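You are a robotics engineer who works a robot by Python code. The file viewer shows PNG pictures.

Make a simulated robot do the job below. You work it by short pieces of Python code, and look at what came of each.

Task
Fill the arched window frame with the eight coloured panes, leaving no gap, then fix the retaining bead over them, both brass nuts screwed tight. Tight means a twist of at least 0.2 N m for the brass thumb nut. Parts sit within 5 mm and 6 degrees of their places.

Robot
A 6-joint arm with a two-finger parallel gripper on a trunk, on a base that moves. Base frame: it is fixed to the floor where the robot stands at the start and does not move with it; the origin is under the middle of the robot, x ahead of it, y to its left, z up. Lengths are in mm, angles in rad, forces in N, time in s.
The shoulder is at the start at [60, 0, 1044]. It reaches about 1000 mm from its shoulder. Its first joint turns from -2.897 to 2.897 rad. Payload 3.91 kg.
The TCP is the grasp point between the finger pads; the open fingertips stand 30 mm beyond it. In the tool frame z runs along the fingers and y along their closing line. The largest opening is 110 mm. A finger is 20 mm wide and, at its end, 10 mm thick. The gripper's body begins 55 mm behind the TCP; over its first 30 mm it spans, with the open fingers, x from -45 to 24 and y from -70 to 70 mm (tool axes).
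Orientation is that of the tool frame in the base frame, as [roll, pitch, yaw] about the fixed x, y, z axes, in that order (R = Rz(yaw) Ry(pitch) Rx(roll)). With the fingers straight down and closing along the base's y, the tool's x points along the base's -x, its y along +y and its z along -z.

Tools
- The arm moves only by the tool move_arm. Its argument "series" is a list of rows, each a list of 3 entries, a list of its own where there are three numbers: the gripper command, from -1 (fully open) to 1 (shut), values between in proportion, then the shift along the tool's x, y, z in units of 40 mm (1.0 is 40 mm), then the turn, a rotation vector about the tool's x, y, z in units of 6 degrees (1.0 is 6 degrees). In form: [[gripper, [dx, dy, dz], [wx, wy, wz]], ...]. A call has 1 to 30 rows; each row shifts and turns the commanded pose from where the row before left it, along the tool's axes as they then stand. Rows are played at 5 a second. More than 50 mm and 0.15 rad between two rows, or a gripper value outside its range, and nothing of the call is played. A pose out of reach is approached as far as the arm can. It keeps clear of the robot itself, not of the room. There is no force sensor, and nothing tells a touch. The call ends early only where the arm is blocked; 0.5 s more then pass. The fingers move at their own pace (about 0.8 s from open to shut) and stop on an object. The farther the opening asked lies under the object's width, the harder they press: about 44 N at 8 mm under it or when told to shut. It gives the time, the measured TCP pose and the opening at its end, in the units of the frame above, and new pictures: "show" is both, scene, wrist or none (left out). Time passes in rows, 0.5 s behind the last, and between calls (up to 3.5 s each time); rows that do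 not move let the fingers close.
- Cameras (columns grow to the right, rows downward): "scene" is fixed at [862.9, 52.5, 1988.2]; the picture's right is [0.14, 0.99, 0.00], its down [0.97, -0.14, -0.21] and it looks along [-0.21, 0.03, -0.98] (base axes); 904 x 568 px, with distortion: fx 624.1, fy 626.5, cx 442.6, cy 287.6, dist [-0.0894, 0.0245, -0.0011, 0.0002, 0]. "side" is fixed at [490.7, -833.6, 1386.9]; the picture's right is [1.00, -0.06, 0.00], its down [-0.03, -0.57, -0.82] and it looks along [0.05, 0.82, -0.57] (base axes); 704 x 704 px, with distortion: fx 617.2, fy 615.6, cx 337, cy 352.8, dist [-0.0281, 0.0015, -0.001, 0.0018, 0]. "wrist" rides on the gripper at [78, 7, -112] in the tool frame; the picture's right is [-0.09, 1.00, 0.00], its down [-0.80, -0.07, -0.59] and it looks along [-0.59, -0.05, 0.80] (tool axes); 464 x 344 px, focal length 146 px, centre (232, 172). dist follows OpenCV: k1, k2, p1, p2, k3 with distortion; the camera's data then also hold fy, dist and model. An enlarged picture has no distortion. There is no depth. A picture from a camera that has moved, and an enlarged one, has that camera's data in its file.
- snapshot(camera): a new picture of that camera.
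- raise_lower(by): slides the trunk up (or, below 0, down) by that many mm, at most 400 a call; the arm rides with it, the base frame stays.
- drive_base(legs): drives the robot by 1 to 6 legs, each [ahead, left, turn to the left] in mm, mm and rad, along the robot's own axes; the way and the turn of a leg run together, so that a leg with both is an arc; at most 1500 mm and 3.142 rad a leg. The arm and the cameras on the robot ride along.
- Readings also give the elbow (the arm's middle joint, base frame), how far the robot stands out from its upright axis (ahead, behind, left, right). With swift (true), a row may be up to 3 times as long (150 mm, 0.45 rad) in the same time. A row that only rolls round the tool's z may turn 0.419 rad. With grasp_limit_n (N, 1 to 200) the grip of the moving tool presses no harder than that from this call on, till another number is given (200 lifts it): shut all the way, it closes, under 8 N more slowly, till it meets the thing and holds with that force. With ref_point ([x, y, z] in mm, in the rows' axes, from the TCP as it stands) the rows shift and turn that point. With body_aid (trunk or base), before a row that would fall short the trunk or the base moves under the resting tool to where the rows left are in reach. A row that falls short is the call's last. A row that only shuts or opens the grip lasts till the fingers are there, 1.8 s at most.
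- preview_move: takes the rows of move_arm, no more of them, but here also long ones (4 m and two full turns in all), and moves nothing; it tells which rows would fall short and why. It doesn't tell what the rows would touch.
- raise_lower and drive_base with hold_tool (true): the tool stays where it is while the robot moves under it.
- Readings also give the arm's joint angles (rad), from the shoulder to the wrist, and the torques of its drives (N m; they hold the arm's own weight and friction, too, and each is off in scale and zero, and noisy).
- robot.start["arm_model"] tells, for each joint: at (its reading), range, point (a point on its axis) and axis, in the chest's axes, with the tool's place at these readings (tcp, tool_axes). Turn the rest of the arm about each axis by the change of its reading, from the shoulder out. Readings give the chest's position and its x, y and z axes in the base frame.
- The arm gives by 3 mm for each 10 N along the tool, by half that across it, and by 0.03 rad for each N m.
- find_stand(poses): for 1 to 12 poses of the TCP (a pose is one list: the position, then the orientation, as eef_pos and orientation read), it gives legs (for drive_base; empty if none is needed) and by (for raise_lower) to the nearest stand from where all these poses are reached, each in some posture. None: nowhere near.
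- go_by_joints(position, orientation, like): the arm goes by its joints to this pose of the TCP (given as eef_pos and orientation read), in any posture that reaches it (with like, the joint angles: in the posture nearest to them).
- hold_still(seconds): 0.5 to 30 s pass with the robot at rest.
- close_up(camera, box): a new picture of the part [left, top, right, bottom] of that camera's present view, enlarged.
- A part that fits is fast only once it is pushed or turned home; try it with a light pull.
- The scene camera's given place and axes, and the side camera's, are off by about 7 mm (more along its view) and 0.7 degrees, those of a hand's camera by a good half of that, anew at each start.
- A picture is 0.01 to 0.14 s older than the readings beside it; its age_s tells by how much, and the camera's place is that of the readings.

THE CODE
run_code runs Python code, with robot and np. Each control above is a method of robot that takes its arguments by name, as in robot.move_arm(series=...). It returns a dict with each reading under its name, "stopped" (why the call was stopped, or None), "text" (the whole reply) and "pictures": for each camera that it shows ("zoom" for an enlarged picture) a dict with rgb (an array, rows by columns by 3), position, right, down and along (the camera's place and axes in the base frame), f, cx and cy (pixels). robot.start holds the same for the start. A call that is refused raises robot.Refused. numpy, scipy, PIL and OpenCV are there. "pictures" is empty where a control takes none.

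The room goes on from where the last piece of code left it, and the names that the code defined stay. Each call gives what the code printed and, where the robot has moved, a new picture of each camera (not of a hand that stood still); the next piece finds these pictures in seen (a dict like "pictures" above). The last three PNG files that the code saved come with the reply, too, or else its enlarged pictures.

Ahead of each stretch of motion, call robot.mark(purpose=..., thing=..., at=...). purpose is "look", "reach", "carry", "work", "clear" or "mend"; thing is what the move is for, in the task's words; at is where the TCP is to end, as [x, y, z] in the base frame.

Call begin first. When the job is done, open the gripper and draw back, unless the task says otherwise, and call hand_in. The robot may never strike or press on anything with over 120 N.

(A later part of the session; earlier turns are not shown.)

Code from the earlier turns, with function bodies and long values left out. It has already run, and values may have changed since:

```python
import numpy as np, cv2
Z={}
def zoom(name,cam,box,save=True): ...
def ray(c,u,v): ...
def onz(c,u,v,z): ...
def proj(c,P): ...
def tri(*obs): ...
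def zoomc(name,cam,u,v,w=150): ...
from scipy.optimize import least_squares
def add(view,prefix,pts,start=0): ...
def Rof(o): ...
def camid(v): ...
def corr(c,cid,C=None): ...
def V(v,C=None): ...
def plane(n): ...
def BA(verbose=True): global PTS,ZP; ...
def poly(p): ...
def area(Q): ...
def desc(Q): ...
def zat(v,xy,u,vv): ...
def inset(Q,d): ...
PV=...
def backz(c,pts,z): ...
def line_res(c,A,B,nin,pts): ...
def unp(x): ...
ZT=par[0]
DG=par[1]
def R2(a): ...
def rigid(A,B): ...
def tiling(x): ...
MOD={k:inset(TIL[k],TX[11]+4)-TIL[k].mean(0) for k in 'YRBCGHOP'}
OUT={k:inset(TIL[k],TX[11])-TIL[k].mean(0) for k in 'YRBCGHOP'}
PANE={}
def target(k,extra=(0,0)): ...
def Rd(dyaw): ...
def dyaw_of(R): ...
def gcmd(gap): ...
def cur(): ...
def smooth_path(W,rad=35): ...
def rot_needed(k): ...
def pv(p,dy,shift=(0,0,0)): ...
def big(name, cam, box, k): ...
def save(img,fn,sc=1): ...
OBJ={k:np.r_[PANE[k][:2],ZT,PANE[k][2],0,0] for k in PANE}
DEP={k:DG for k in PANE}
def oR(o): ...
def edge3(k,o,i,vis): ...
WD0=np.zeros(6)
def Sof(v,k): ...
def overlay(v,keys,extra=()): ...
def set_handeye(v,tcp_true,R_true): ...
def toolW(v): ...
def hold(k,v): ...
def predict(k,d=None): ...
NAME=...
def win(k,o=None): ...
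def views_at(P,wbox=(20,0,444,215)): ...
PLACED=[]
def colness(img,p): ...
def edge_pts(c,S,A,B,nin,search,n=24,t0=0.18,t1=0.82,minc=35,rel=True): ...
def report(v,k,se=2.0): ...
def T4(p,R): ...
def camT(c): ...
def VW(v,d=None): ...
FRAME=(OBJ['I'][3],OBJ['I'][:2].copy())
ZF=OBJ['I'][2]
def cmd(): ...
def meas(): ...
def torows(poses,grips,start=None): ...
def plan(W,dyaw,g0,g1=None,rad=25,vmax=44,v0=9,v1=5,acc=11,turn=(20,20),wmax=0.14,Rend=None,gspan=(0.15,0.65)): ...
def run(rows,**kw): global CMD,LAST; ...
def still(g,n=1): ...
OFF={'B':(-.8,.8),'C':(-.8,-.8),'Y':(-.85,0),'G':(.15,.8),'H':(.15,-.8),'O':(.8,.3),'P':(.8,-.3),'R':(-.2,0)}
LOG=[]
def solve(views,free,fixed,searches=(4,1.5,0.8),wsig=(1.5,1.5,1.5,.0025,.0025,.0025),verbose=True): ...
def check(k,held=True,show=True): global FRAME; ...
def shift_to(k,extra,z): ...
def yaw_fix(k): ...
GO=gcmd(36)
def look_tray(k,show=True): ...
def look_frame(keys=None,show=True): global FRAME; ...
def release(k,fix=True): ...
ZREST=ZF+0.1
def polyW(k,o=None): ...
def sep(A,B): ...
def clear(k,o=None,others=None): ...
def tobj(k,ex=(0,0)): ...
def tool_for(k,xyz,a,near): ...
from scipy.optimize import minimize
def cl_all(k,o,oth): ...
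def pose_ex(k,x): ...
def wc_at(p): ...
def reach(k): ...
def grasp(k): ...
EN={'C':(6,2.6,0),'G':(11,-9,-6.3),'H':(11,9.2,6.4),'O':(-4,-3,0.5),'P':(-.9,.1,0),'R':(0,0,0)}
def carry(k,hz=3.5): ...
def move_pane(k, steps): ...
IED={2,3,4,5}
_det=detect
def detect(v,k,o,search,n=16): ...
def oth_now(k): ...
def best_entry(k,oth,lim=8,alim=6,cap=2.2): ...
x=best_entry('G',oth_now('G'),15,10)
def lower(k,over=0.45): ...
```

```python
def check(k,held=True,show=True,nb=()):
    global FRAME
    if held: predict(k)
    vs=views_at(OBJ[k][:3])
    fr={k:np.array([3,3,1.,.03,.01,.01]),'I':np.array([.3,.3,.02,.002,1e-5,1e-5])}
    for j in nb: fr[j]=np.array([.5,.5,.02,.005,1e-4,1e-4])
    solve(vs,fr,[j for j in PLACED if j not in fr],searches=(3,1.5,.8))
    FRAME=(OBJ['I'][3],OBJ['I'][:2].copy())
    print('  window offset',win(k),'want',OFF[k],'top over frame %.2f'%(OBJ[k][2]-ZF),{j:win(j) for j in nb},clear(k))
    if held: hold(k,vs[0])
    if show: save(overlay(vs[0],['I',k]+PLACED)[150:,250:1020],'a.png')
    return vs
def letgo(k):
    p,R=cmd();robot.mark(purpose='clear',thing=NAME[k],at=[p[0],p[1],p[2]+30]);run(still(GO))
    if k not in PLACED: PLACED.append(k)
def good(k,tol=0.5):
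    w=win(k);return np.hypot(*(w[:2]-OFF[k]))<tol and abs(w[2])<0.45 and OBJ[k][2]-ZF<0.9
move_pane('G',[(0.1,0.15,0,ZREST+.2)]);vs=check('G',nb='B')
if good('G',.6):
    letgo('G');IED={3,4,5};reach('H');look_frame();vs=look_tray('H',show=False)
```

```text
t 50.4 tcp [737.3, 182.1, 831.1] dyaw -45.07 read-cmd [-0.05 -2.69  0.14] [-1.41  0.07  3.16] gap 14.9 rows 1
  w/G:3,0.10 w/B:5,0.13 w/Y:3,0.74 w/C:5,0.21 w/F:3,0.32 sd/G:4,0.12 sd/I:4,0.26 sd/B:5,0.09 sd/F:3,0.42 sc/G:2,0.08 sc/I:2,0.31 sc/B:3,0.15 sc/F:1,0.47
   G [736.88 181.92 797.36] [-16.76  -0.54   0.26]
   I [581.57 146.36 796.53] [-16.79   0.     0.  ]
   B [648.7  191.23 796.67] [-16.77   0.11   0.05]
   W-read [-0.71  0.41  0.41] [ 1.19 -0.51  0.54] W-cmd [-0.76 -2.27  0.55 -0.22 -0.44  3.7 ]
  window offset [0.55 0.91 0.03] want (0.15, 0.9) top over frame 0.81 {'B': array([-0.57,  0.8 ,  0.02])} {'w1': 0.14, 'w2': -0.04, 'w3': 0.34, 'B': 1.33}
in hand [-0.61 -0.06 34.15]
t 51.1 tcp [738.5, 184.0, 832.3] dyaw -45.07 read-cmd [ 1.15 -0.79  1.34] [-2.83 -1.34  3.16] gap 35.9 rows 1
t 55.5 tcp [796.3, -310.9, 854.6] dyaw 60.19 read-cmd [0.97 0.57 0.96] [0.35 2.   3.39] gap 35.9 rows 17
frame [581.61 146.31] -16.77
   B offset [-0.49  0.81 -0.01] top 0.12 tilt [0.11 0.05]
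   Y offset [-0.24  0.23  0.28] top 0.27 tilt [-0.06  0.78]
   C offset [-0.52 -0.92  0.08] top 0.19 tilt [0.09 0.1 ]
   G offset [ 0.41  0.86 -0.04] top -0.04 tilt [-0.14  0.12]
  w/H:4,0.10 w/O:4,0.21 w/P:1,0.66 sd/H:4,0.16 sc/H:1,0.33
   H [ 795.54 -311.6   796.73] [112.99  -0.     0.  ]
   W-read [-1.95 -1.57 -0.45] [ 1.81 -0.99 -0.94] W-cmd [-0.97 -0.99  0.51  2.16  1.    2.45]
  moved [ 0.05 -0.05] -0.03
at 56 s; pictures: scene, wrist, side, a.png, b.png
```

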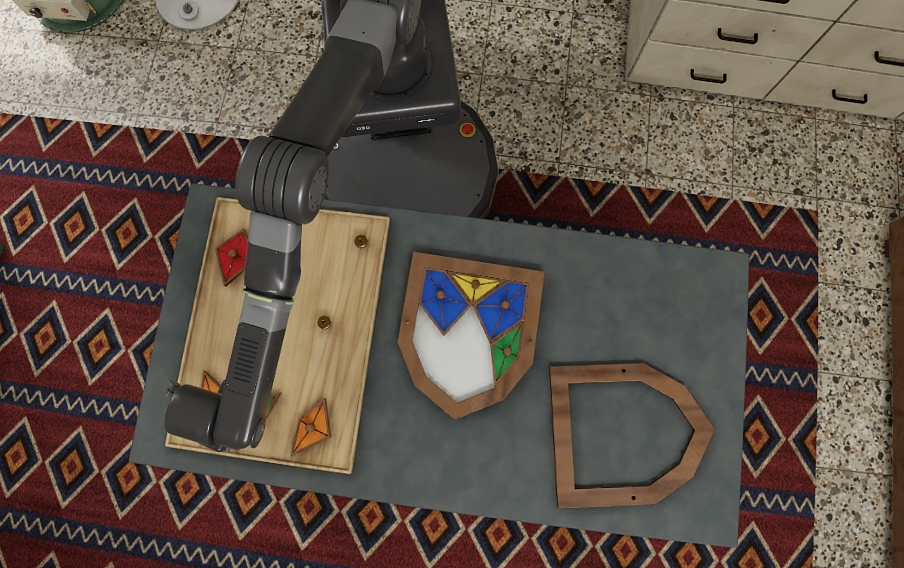

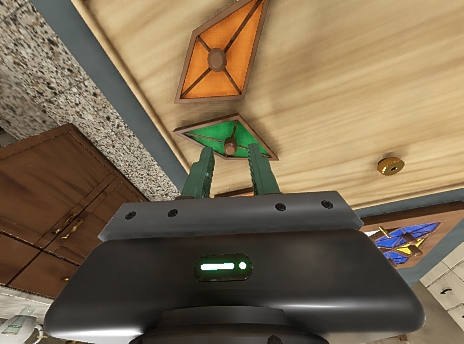

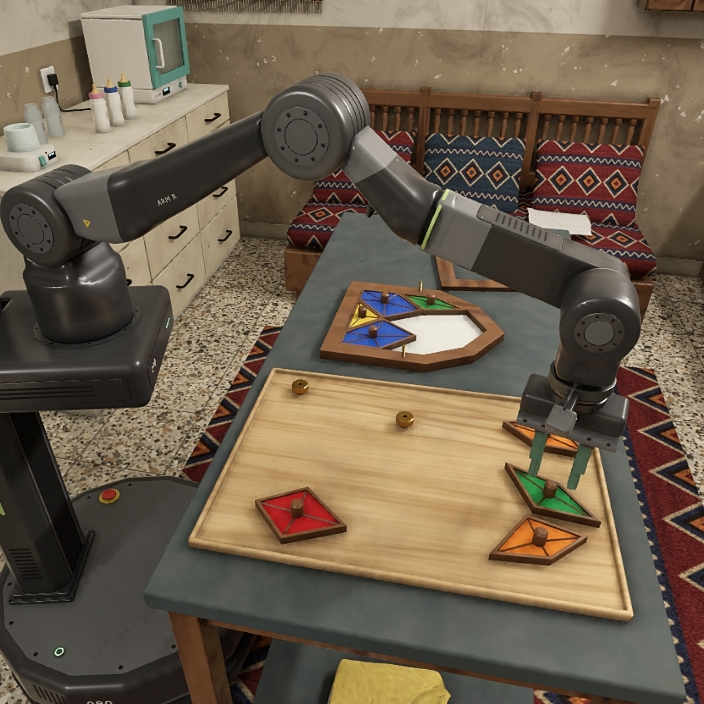

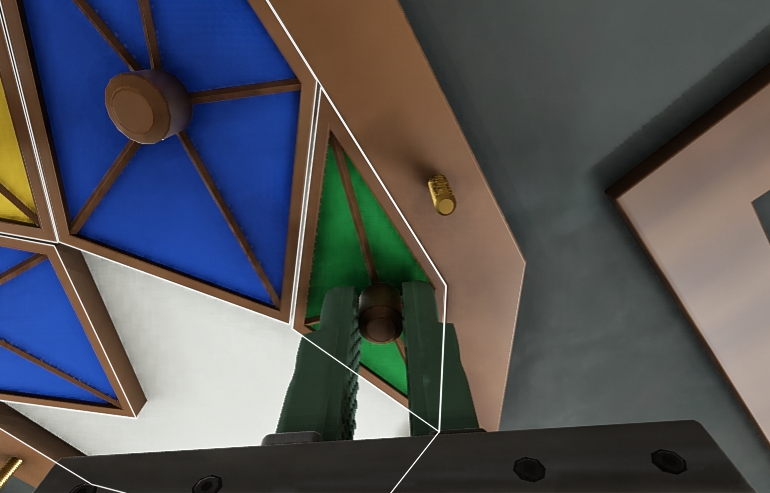

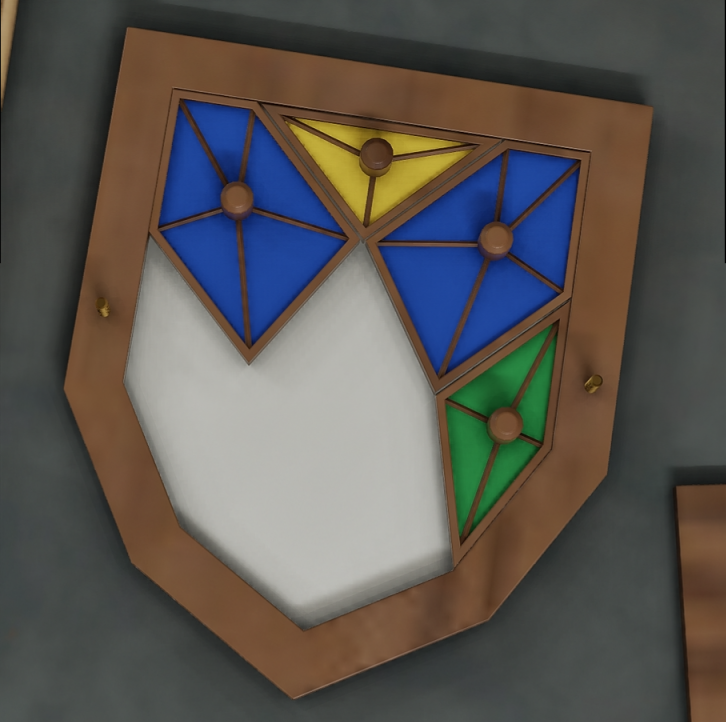

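```python
OFF['H']=(.3,-.9)
x=best_entry('H',oth_now('H'),15,10);EN['H']=tuple(x[:3]);print(x)
if grasp('H'):
    carry('H');vs=check('H')
```

```text
[12.   10.35  7.46  2.2 ]
t 58.5 tcp [798.8, -312.9, 830.4] dyaw 60.31 read-cmd [ 2.79 -1.43  0.06] [-2.24 -2.5   5.4 ] gap 14.8 rows 6
  w/H:4,0.13 w/O:4,0.22 sd/H:4,0.19
   H [ 796.63 -312.52  796.8 ] [112.97  -0.08   0.05]
   W-read [-2.64 -0.19 -0.66] [ 1.19 -0.7  -2.47] W-cmd [ 0.15 -1.62 -0.6  -1.05 -3.2   2.93]
in hand [-0.82 -0.07 32.93]
t 63.4 tcp [706.8, 37.9, 842.1] dyaw -61.80 read-cmd [ 0.87 -0.77 -1.56] [ 4.13 -4.93  8.29] gap 14.8 rows 20
  w/H:4,0.13 w/I:2,0.15 w/B:1,0.20 w/Y:1,0.45 w/C:5,0.16 w/G:2,0.11 w/F:6,0.24 sd/H:4,0.14 sd/I:3,0.29 sd/F:3,0.47 sc/H:1,0.25 sc/I:2,0.27 sc/F:3,0.32
   H [706.43  36.12 810.17] [-9.15  0.04 -0.15]
   I [581.54 146.44 796.52] [-16.81   0.     0.  ]
   W-read [-0.8  -0.87  1.47] [-0.9   0.14 -1.62] W-cmd [ 0.08 -1.65 -0.09  3.23 -4.79  6.68]
  window offset [13.58  8.52  7.66] want (0.3, -0.9) top over frame 13.62 {} {'w4': 0.8, 'w5': 0.75, 'w6': 1.05, 'C': 3.66}
in hand [-1.01 -0.12 33.39]
at 63 s; pictures: scene, wrist, side, a.png
```

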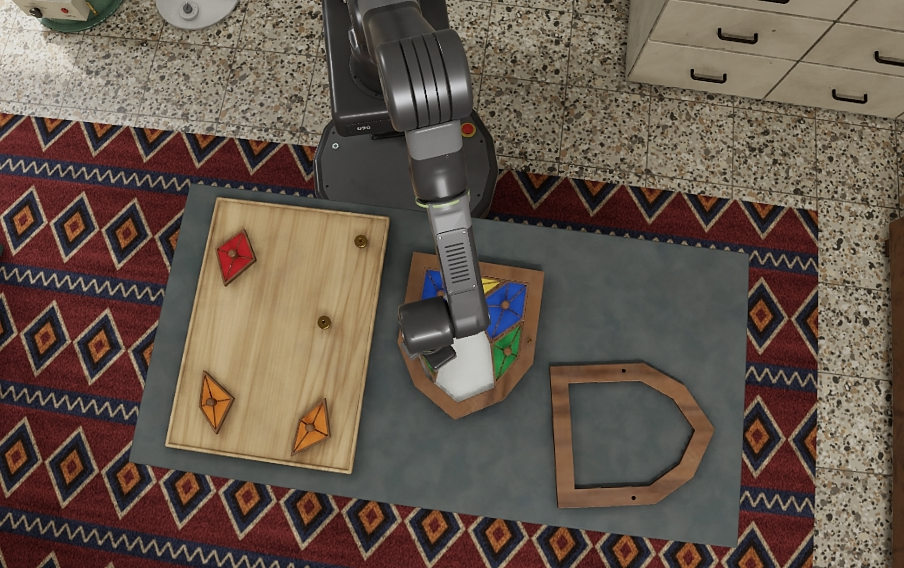

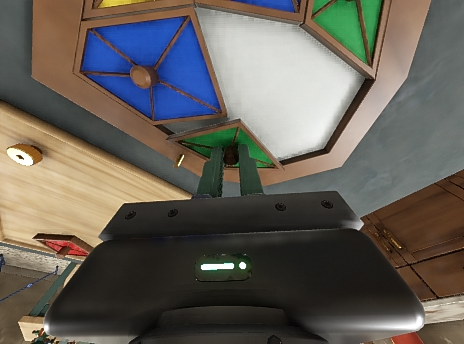

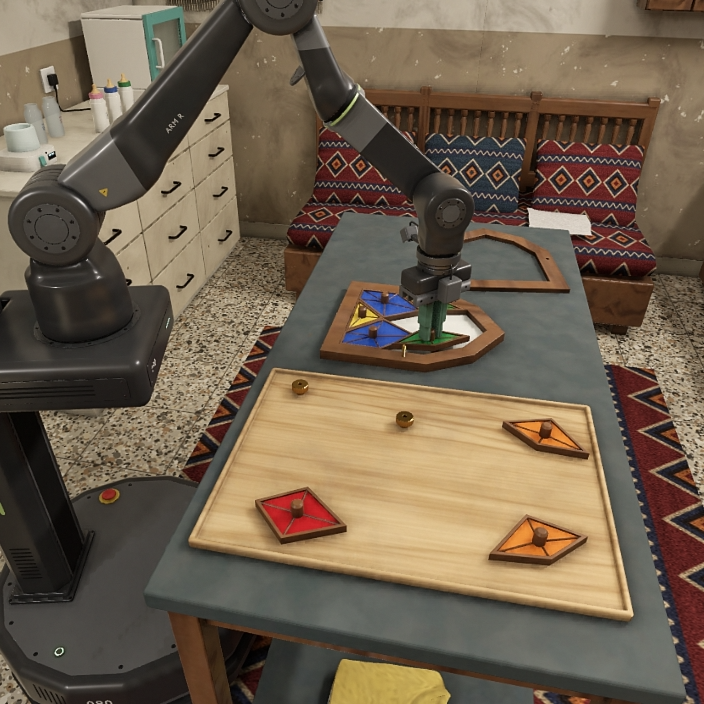

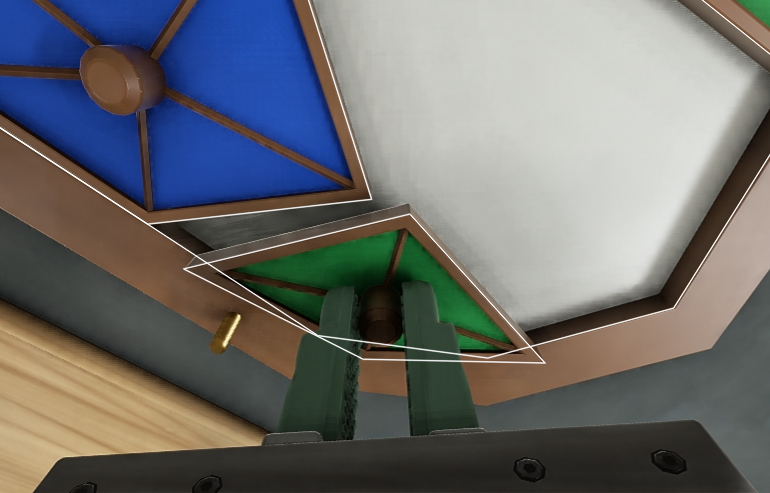

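```python
def lower(k,bias=(0,0)):
    e=np.array(EN[k],float);z0=OBJ[k][2];zb=ZREST+0.9;L=np.hypot(*e[:2]);b=np.r_[bias,0]
    st=[(*e,max(z0-1.5,ZF+11.8)),(*e,zb+7),(*e,zb+3),(*e,zb+.4)]
    st+=[(*(e*f+b),zb) for f in ((.8,.55,.3,.1,0) if L>8 else (.6,.2,0) if L>2 else (0,))]
    st[-1]=(*b,ZREST+.3);move_pane(k,st)
lower('H',(0.1,-1.4));vs=check('H',nb='C')
if good('H',.6):
    letgo('H');IED={3,4};reach('O');look_frame();vs=look_tray('O',show=False)
```

```text
t 65.4 tcp [692.3, 33.2, 829.4] dyaw -69.42 read-cmd [ 1.98  1.04 -1.04] [ 0.62 -6.47  8.9 ] gap 14.8 rows 9
  w/H:4,0.13 w/I:3,0.26 w/C:5,0.12 w/Y:1,0.32 w/G:2,0.10 w/F:5,0.16 sd/H:4,0.12 sd/I:3,0.43 sd/C:4,0.08 sd/F:4,0.48 sc/H:1,0.48 sc/I:2,0.22 sc/C:1,0.41 sc/F:2,0.26
   H [691.49  30.81 797.1 ] [-16.61  -0.16  -0.28]
   I [581.56 146.35 796.51] [-16.77   0.     0.  ]
   C [612.66  71.58 796.75] [-16.69   0.09   0.1 ]
   W-read [-1.15 -1.46  0.86] [-1.25 -0.83  1.23] W-cmd [ 0.83 -0.41 -0.18 -0.63 -7.3  10.13]
  window offset [ 0.71 -0.9   0.16] want (0.3, -0.9) top over frame 0.55 {'C': array([-0.53, -1.06,  0.07])} {'w4': 0.35, 'w5': -0.11, 'w6': -0.04, 'C': 1.3}
in hand [-0.88 -0.11 33.16]
t 66.1 tcp [692.5, 29.3, 830.1] dyaw -69.82 read-cmd [ 2.18 -2.86 -0.34] [ 2.92 -1.17  1.9 ] gap 35.8 rows 1
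t 70.0 tcp [760.6, -385.4, 852.3] dyaw 0.03 read-cmd [ 3.09 -1.72 -1.32] [-3.96  1.63  0.61] gap 35.8 rows 14
frame [581.62 146.32] -16.76
   B offset [-0.5   0.82 -0.06] top 0.11 tilt [0.1  0.05]
   Y offset [-0.24  0.2   0.25] top 0.28 tilt [-0.06  0.86]
   C offset [-0.55 -0.93  0.08] top 0.19 tilt [0.08 0.1 ]
   G offset [ 0.39  0.83 -0.05] top -0.03 tilt [-0.02  0.08]
   H offset [ 0.52 -0.94  0.09] top 0.13 tilt [0.02 0.1 ]
  w/O:4,0.34 w/P:3,0.24 sd/O:4,0.41 sc/O:4,0.41
   O [ 757.73 -384.11  796.71] [27.73  0.    0.  ]
   W-read [-1.67 -0.19 -2.19] [1.65 1.07 0.58] W-cmd [ 1.42 -1.91 -3.51 -2.31  2.7   1.19]
  moved [-0.06  0.16] -0.18
at 70 s; pictures: scene, wrist, side, a.png, b.png
```

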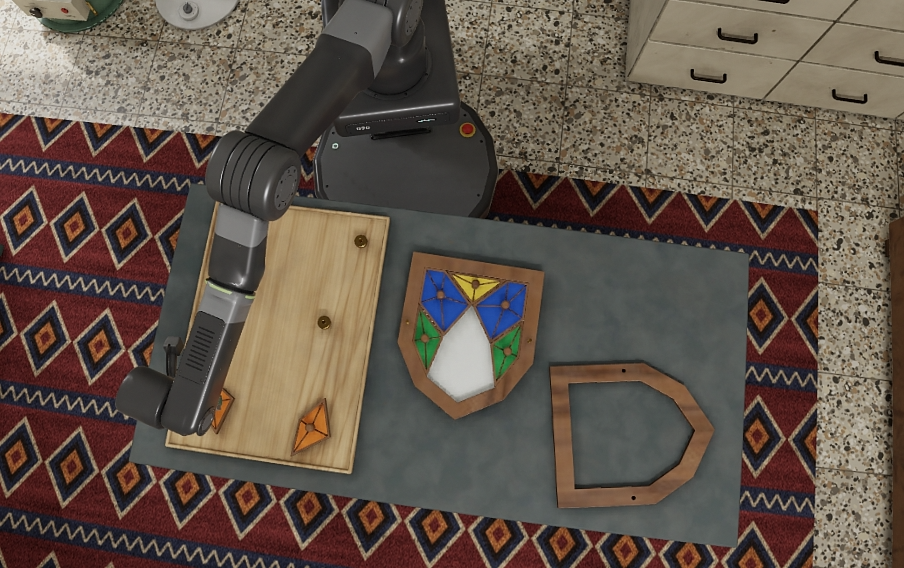

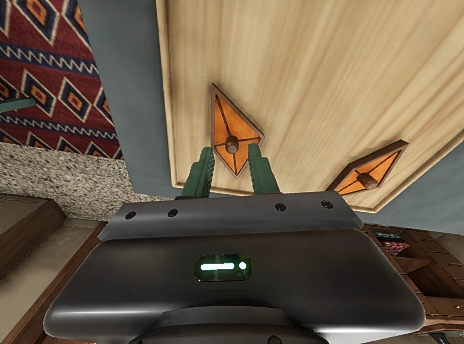

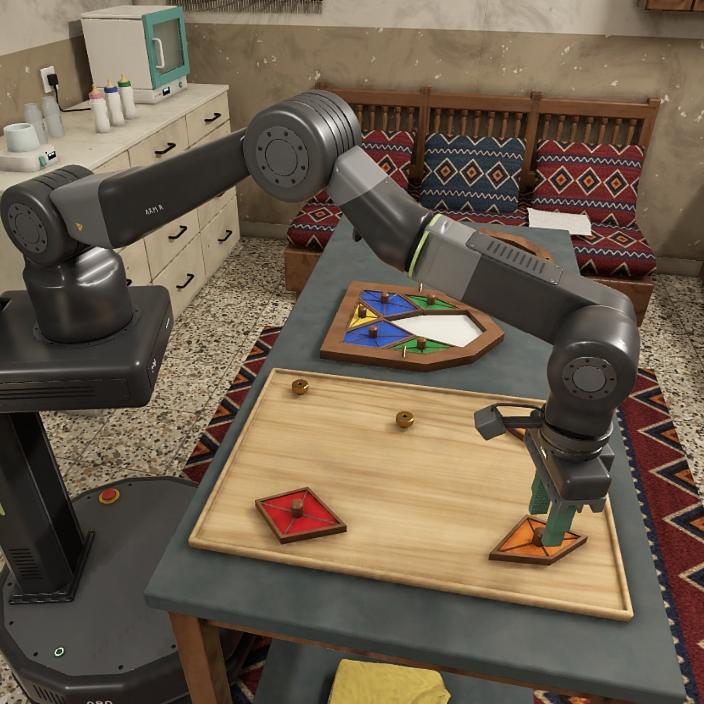

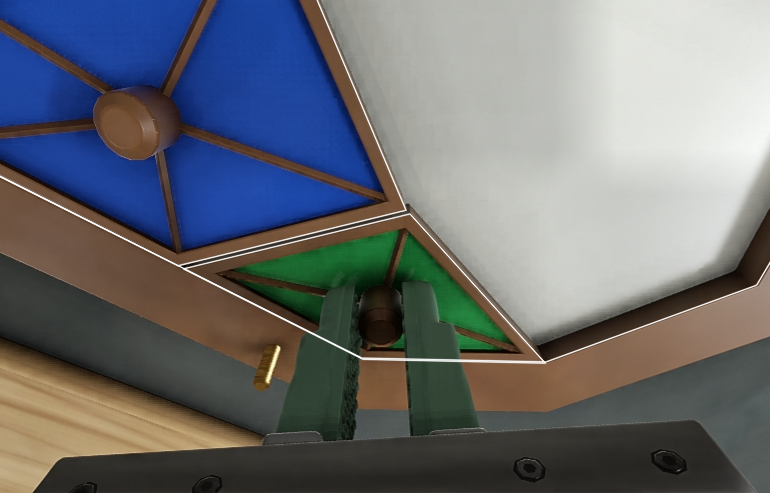

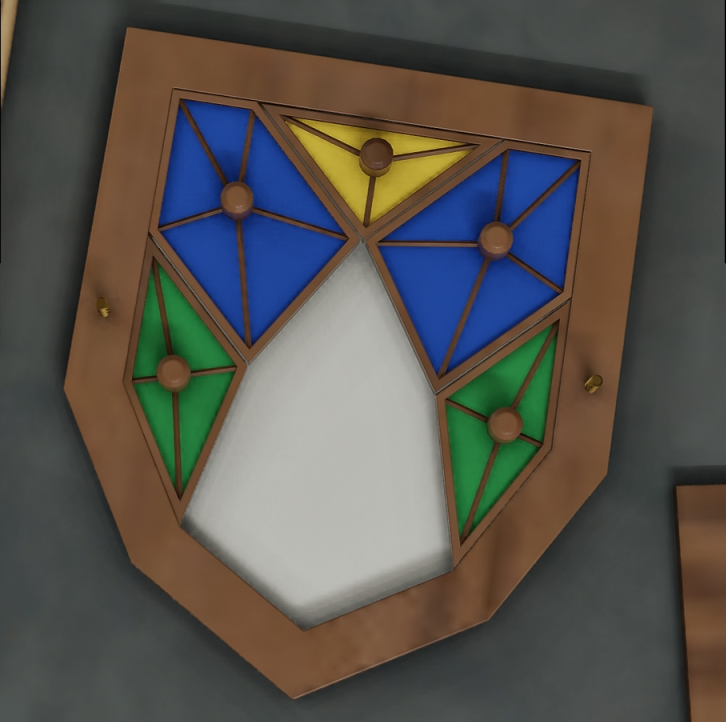

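```python
OFF['O']=(.55,.9);OFF['P']=(.55,-.9)
x=best_entry('O',oth_now('O'),8,3,cap=2.6);EN['O']=tuple(x[:3]);print(x,clear('O',tobj('O')))
if grasp('O'):
    carry('O');vs=check('O')
```

```text
[-3.54 -3.48  0.71  2.6 ] {'w2': 0.05, 'w3': 0.11, 'w4': 1.29, 'B': 1.41, 'G': 0.4}
t 72.3 tcp [757.8, -384.7, 832.5] dyaw 0.15 read-cmd [ 2.5 -2.5 -0.5] [-0.95 -4.37  2.6 ] gap 14.8 rows 5
  w/O:4,0.47 w/P:3,0.28 sd/O:4,0.42 sc/O:2,0.06
   O [ 757.6  -384.53  796.76] [27.73 -0.01  0.04]
   W-read [-2.45  0.07 -2.24] [1.17 0.94 0.07] W-cmd [ 0.05 -2.44 -2.74  0.22 -3.43  2.67]
in hand [-2.24  0.14 33.5 ]
t 76.8 tcp [768.9, 115.4, 844.2] dyaw -43.64 read-cmd [ 1.23 -2.3   0.06] [ 1.91 -2.23  3.05] gap 14.8 rows 17
  w/O:4,0.45 w/I:1,0.28 w/B:2,0.32 w/Y:1,0.72 w/C:4,0.21 w/G:4,0.12 w/H:4,0.26 w/F:5,0.21 sd/O:4,0.40 sd/I:2,0.38 sd/F:3,0.50 sc/O:2,0.43 sc/I:2,0.18 sc/F:3,0.33
   O [768.58 113.44 808.57] [-16.17  -0.75   0.52]
   I [581.56 146.36 796.5 ] [-16.77   0.     0.  ]
   W-read [-2.33  0.01 -0.06] [-0.18 -2.97 -1.02] W-cmd [-1.1  -2.28 -0.01  1.72 -5.2   2.03]
  window offset [-2.43 -4.64  0.6 ] want (0.55, 0.9) top over frame 12.02 {} {'w2': 6.38, 'w3': 4.99, 'w4': 1.05, 'B': 4.52, 'G': 4.78}
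in hand [-2.77 -0.08 35.57]
at 77 s; pictures: scene, wrist, side, a.png
```

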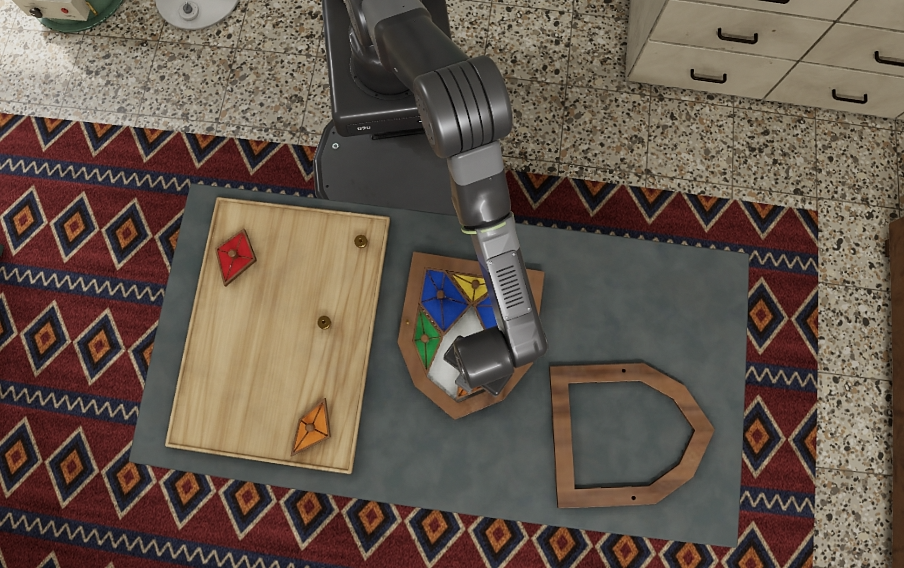

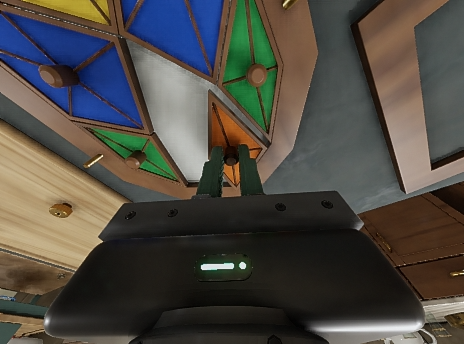

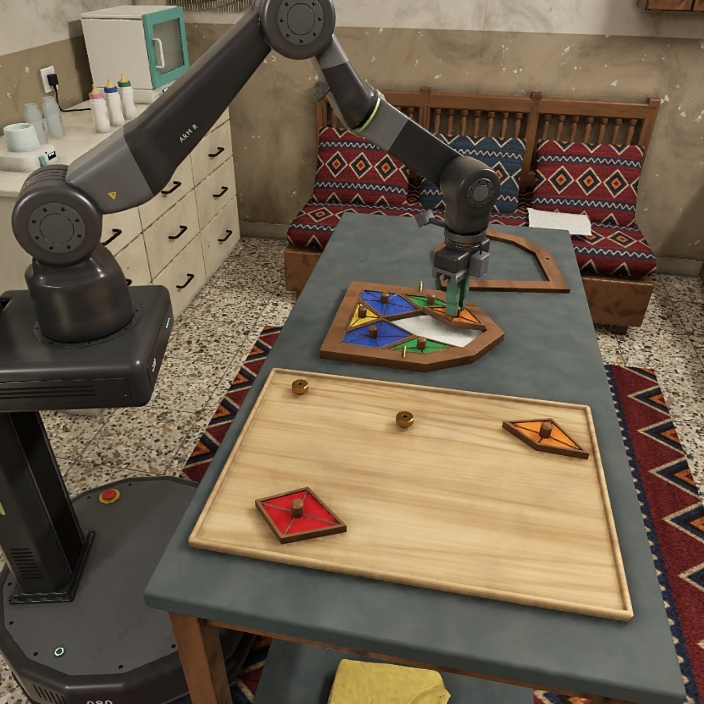

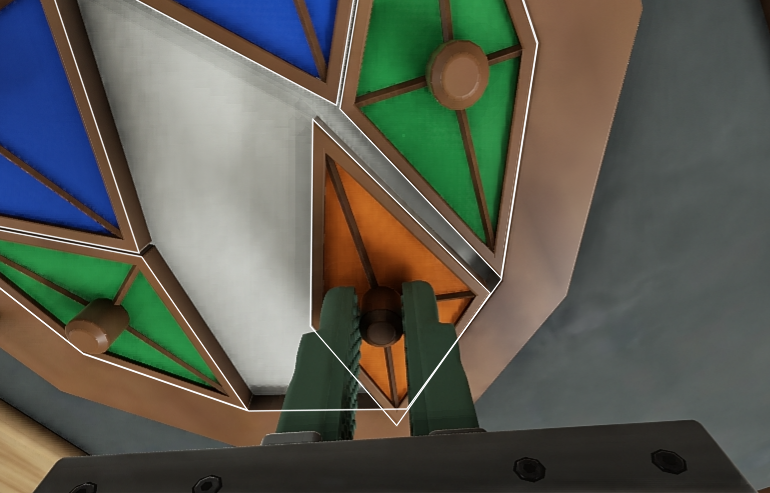

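```python
def dbg(v,k,box,s=3):
    img=cv2.resize(Z[v]['rgb'],None,fx=s,fy=s,interpolation=cv2.INTER_CUBIC)
    for e in detect(v,k,OBJ[k],1.2):
        for p in e[4]: cv2.circle(img,(int(p[0]*s),int(p[1]*s)),1,(0,255,255) if e[3] else (255,255,255),-1)
    return img[box[1]*s:box[3]*s,box[0]*s:box[2]*s]
for v in vs: report(v,'O',1.2)
save(dbg(vs[0],'O',[540,250,770,590]),'a.png');save(dbg(vs[1],'O',[200,280,520,440]),'b.png')
```

```text
w37/O:  e0t[0.24,-0.39]n16 e1w[nan,nan]n1 e2w[-0.34,-0.09]n9 e3w[0.37,-0.12]n13
sd_37/O:  e0w[1.22,-0.19]n7 e1w[0.17,-0.04]n15 e2t[0.74,0.22]n12 e3t[0.49,-0.28]n13
sc_37/O:  e1t[-0.06,-0.09]n9 e2t[0.10,-0.33]n5
at 77 s; pictures: a.png, b.png
```

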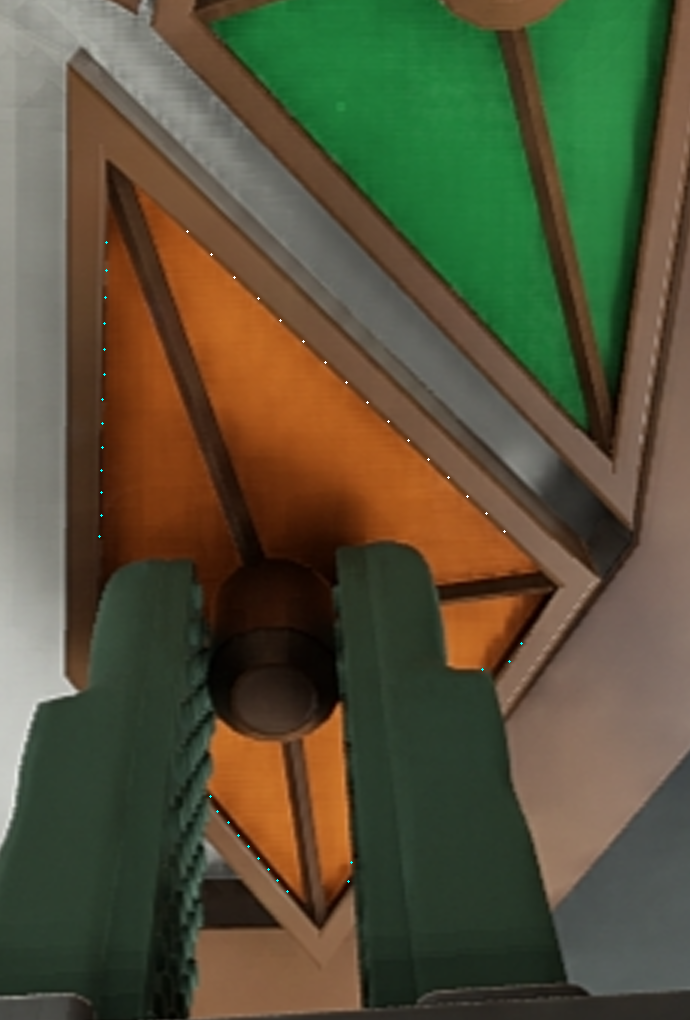

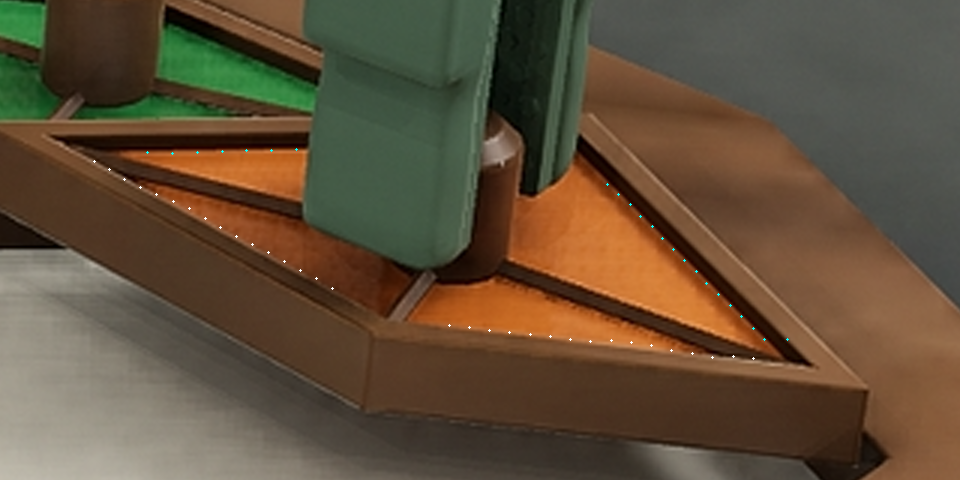

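```python
def refit_shape(k,views,o):
    E=[e for v in views for e in detect(v,k,o,1.2)];M0=MOD[k].copy()
    def res(x):
        MOD[k]=x.reshape(-1,2);return np.concatenate([(line_res(VW(v),*edge3(k,o,i,vis),pts)-.25)/.8 for v,_,i,vis,pts in E])
    r0=res(M0.ravel());s=least_squares(res,M0.ravel(),loss='soft_l1',f_scale=.5);M=s.x.reshape(-1,2);MOD[k]=M0
    a,t=rigid(M0,M);print(k,'res',np.median(abs(r0)).round(2),np.median(abs(s.fun)).round(2),'rigid',np.degrees(a).round(2),t,'shape diff',((M-t)@R2(a)-M0).ravel(),desc(inset(M,-4)))
    return (M-t)@R2(a)
o0=np.r_[PANE['O'][:2],ZT,PANE['O'][2],0,0]
MO=refit_shape('O',['sc_e','sd_tray2','sc_tray2','w33','sd_35'],o0)
MP=refit_shape('P',['sc_f','sd_tray2','sc_tray2','w1'],OBJ['P'])
print(desc(OUT['O']),[l[0] for l in LOG[-8:]])
for v in ['sc_e','sd_tray2']:
    sv=OBJ['O'].copy();OBJ['O']=o0;report(v,'O',1.2);OBJ['O']=sv
```

```text
O res 0.53 0.52 rigid 0.14 [0.03 0.1 ] shape diff [-0.12  0.07 -0.05  0.27  0.   -0.18  0.17 -0.16] (array([81.8, 74.7, 62.8, 70.2]), array([ 53.1, 106.5,  59.2, 141.3]), -4310)
P res 0.38 0.38 rigid 0.03 [0.04 0.  ] shape diff [-0.1  -0.07  0.26  0.04 -0.2   0.08  0.04 -0.04] (array([74. , 82.2, 70. , 62.8]), array([ 59.3, 106.7,  52.6, 141.4]), -4284)
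(array([81.7, 74.3, 63. , 69.8]), array([ 52.9, 106.8,  59. , 141.2]), -4283) ['w28', 'w30', 'w31', 'w32', 'w33', 'w35', 'w36', 'w37']
sc_e/O:  e0t[0.13,0.16]n16 e1t[-0.15,-0.08]n16 e2w[-0.01,0.28]n16 e3w[-0.10,-0.43]n16
sd_tray2/O:  e0w[-0.15,-0.46]n16 e1w[0.20,0.42]n16 e2t[0.13,-0.20]n16 e3t[0.28,0.15]n16
at 77 s; pictures: none, as the robot has not moved
```

```python
o=OBJ['O'];Pm=o[:3]+np.c_[OUT['O'],np.zeros(4)]@oR(o).T
for i,(a,b) in {3:((562,475.3),(324,391)),2:((647,572),(488.7,410)),1:((740,443),(396.3,318))}.items():
    P,r=tri((VW(vs[0]),*a),(VW(vs[1]),*b));print(i,P,np.round(r,2),'model',Pm[i])
save(overlay(vs[1],['O','G','I'])[200:520,150:600],'a.png',2)
```

```text
3 [753.41  90.48 808.56] [0.05 0.05] model [753.13  89.99 809.02]
2 [812.82  73.73 808.08] [0.14 0.14] model [813.66  72.44 808.69]
1 [794.17 144.33 808.31] [0.01 0.01] model [794.64 144.27 807.93]
at 77 s; pictures: a.png
```

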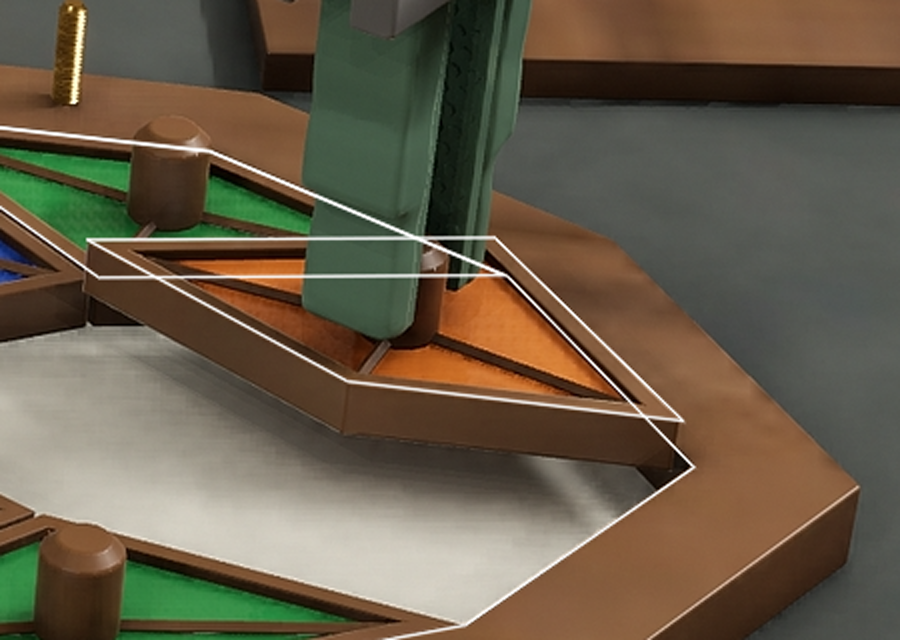

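```python
lower('O',(0.3,0.2));vs=check('O',nb='G')
```

```text
t 78.6 tcp [773.5, 120.2, 832.4] dyaw -44.32 read-cmd [ 1.01 -2.06 -0.12] [-0.3   2.67  1.55] gap 14.8 rows 7
  w/O:4,0.21 w/I:1,0.13 w/G:4,0.13 w/B:2,0.27 w/Y:1,0.84 w/C:4,0.16 w/H:4,0.31 w/F:5,0.21 sd/O:4,0.24 sd/I:2,0.52 sd/G:4,0.19 sd/F:3,0.52 sc/O:2,0.49 sc/I:2,0.26 sc/F:3,0.28
   O [772.84 118.39 796.91] [-16.54  -1.09   1.15]
   I [581.58 146.39 796.5 ] [-16.77   0.     0.  ]
   G [736.76 182.02 796.52] [-16.8   -0.02   0.08]
   W-read [-2.43  0.16  0.05] [-1.17 -2.03  1.48] W-cmd [-1.41 -1.9  -0.07 -1.47  0.64  3.03]
  window offset [0.2  1.31 0.23] want (0.55, 0.9) top over frame 0.36 {'G': array([ 0.42,  0.88, -0.03])} {'w2': -0.1, 'w3': -0.0, 'w4': 1.82, 'B': 1.2, 'G': -0.12}
in hand [-2.67 -0.   35.54]
at 79 s; pictures: scene, wrist, side, a.png
```

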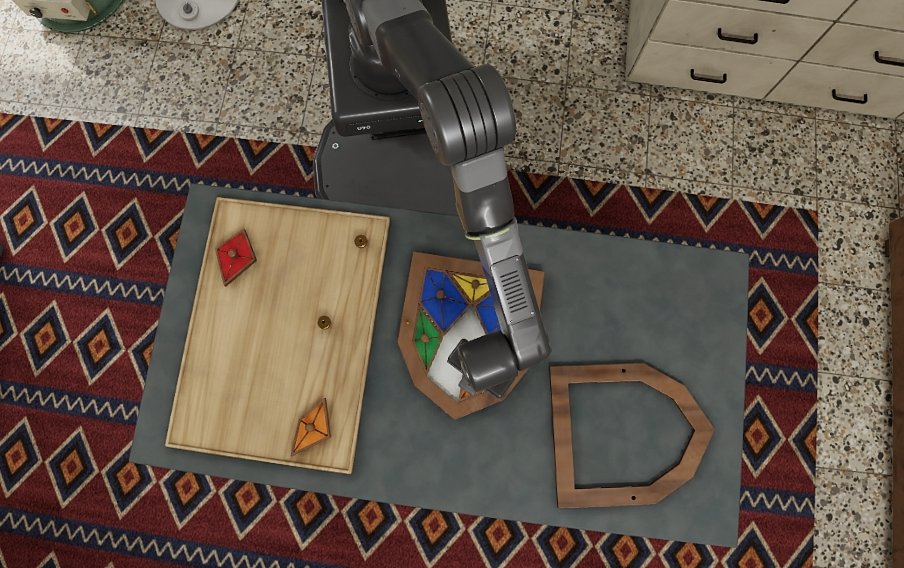

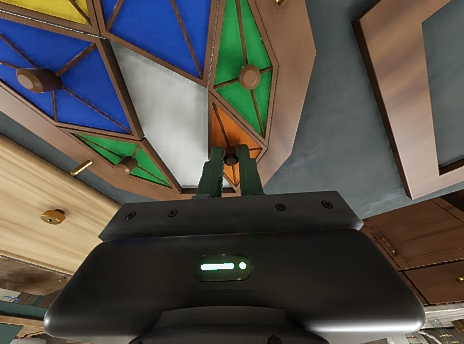

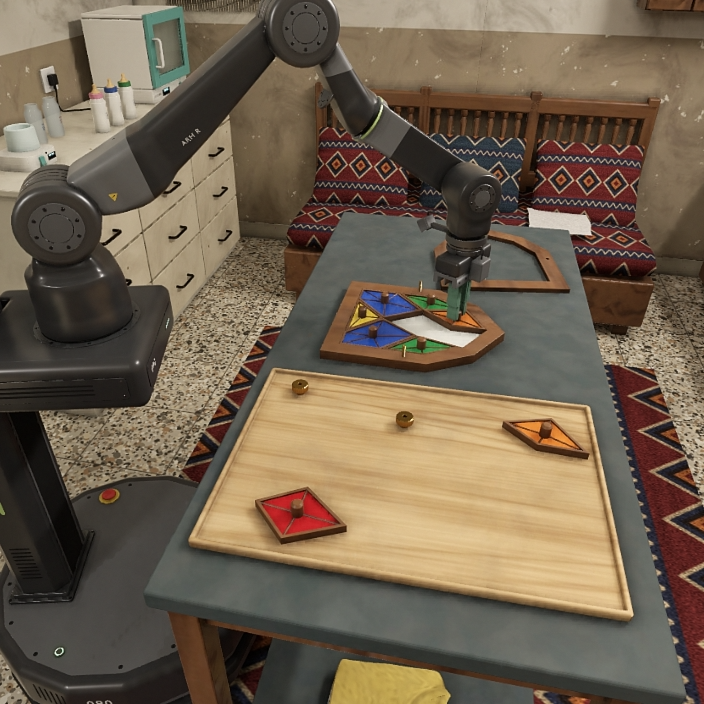

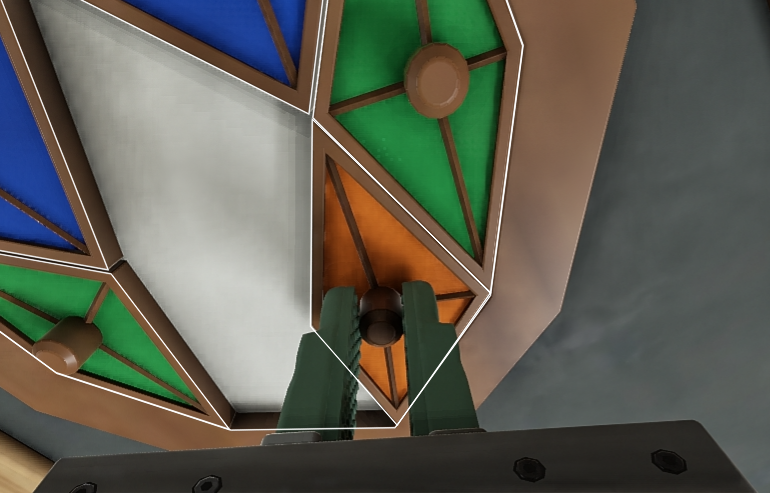

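```python
letgo('O');IED={4};reach('P');fv=look_frame();vs=look_tray('P',show=False)
```

```text
t 79.3 tcp [775.6, 122.6, 831.9] dyaw -44.32 read-cmd [ 3.11  0.34 -0.62] [-2.41  1.94  1.55] gap 35.8 rows 1
t 83.6 tcp [828.3, -203.1, 850.0] dyaw 60.19 read-cmd [ 0.47 -2.   -3.44] [ 4.34 -2.43  3.39] gap 35.8 rows 16
frame [581.62 146.33] -16.76
   B offset [-0.49  0.79 -0.04] top 0.12 tilt [0.09 0.05]
   Y offset [-0.24  0.21  0.26] top 0.29 tilt [-0.05  0.88]
   C offset [-0.55 -0.93  0.09] top 0.18 tilt [0.08 0.1 ]
   G offset [0.39 0.88 0.03] top -0.04 tilt [0.02 0.05]
   H offset [ 0.53 -0.95  0.11] top 0.13 tilt [0.09 0.12]
   O offset [0.15 1.3  0.11] top -0.07 tilt [-0.97  0.83]
  w/P:4,0.24 sd/P:4,0.50 sc/P:1,1.62
   P [ 827.96 -201.8   796.73] [122.54  -0.     0.  ]
   W-read [-1.37  0.7  -3.01] [-0.18  0.32  0.08] W-cmd [-0.9  -1.31 -6.46  4.16 -2.11  3.47]
  moved [0.3  0.04] -0.03
at 84 s; pictures: scene, wrist, side, b.png
```

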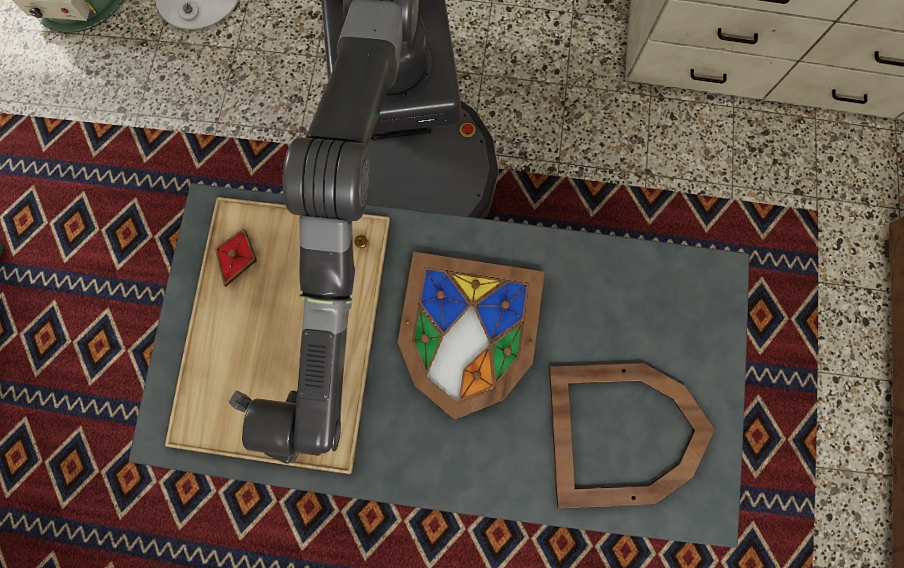

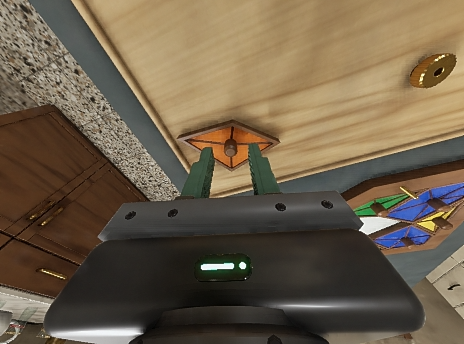

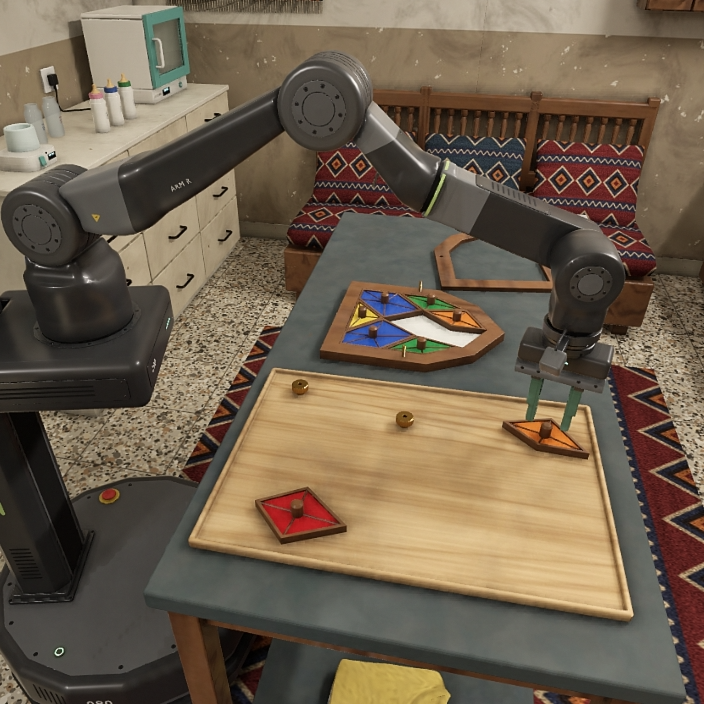

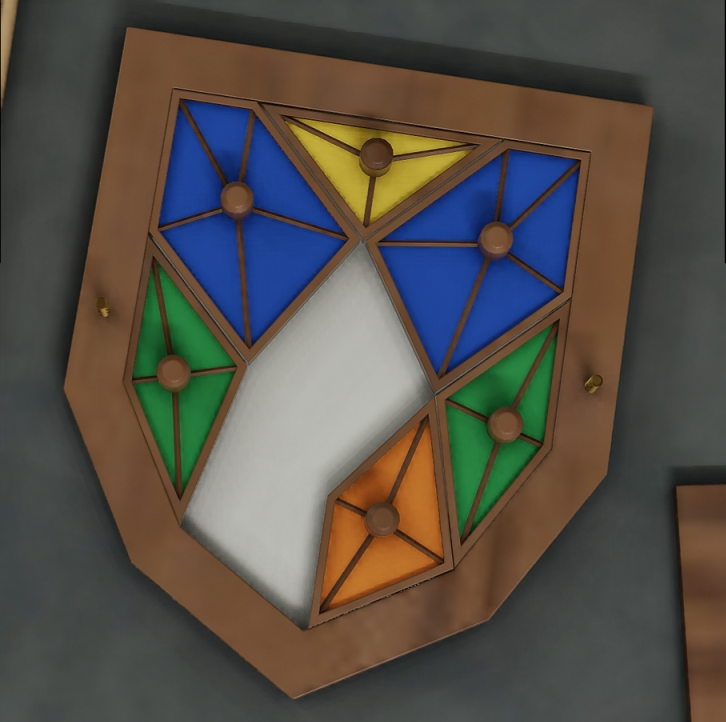

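```python
GT={k:np.array([DG,0,0]) for k in 'YRBCGHOP'}
def edge3(k,o,i,vis):
    I=MOD[k];a,b=I[i],I[(i+1)%len(I)];e=b-a;n=np.sign(area(I))*np.array([-e[1],e[0]])/np.linalg.norm(e);R=oR(o)
    za,zb=((-GT[k]@np.r_[1,a/50],-GT[k]@np.r_[1,b/50]) if k in GT else (-DEP[k],)*2) if vis else (0,0)
    return o[:3]+R@np.r_[a,za],o[:3]+R@np.r_[b,zb],R@np.r_[n,0]
def fit_glass(k,groups):
    # groups: (views, pose) with the rim level at a known height
    E=[(gi,e) for gi,(vv,o) in enumerate(groups) for v in vv for e in detect(v,k,o,1.2)];g0=GT[k].copy();M0=MOD[k].copy()
    def res(x):
        GT[k]=x[:3];MOD[k]=inset(M0,x[3]);O=[o+np.r_[x[4+3*i:6+3*i],0,x[6+3*i]/50,0,0] for i,(_,o) in enumerate(groups)]
        return np.concatenate([(line_res(VW(v),*edge3(k,O[gi],i,vis),pts)-.25)/.8 for gi,(v,_,i,vis,pts) in E])
    x0=np.r_[g0,0,np.zeros(3*len(groups))];r0=res(x0);s=least_squares(res,x0,loss='soft_l1',f_scale=.4);r=res(s.x)
    print(k,'res',np.median(abs(r0)).round(2),np.median(abs(r)).round(2),s.x);GT[k]=g0;MOD[k]=M0;return s.x
def flat(k): o=OBJ[k].copy();o[2]=ZF+.1;o[4:]=0;return o
def tray(k): return np.r_[PANE[k][:2],ZT,PANE[k][2],0,0]
xs={}
for k in 'OYGH': xs[k]=fit_glass(k,[(PV[k],tray(k)),(fv,flat(k))])
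xs['P']=fit_glass('P',[(PV['P']+['w1',vs[1]],tray('P'))]);xs['R']=fit_glass('R',[(PV['R'],tray('R'))])
p,R=meas();print(proj(V(vs[1]),[p+WD0[:3]+R@[10,s*23,30] for s in(-1,1)]));save(overlay(vs[1],'P'),'a.png')
```

```text
O res 0.43 0.27 [ 2.52  0.93  0.83 -0.01  0.19  0.1   0.03  0.06 -0.06  0.07]
Y res 0.25 0.19 [ 2.87  0.07 -0.11 -0.11 -0.05  0.   -0.03 -0.14  0.1  -0.13]
G res 0.24 0.21 [ 2.58 -0.03 -0.19  0.04  0.    0.02 -0.   -0.01 -0.05 -0.  ]
H res 0.18 0.14 [ 2.43  0.12  0.11  0.05 -0.03  0.05  0.03  0.03 -0.01 -0.02]
P res 0.49 0.38 [ 2.59  0.25 -0.81  0.03 -0.04  0.13 -0.04]
R res 0.18 0.14 [ 2.53 -0.1  -0.36 -0.04  0.01  0.02  0.1 ]
[[441.85 342.36]
 [283.76 296.63]]
at 84 s; pictures: a.png
```

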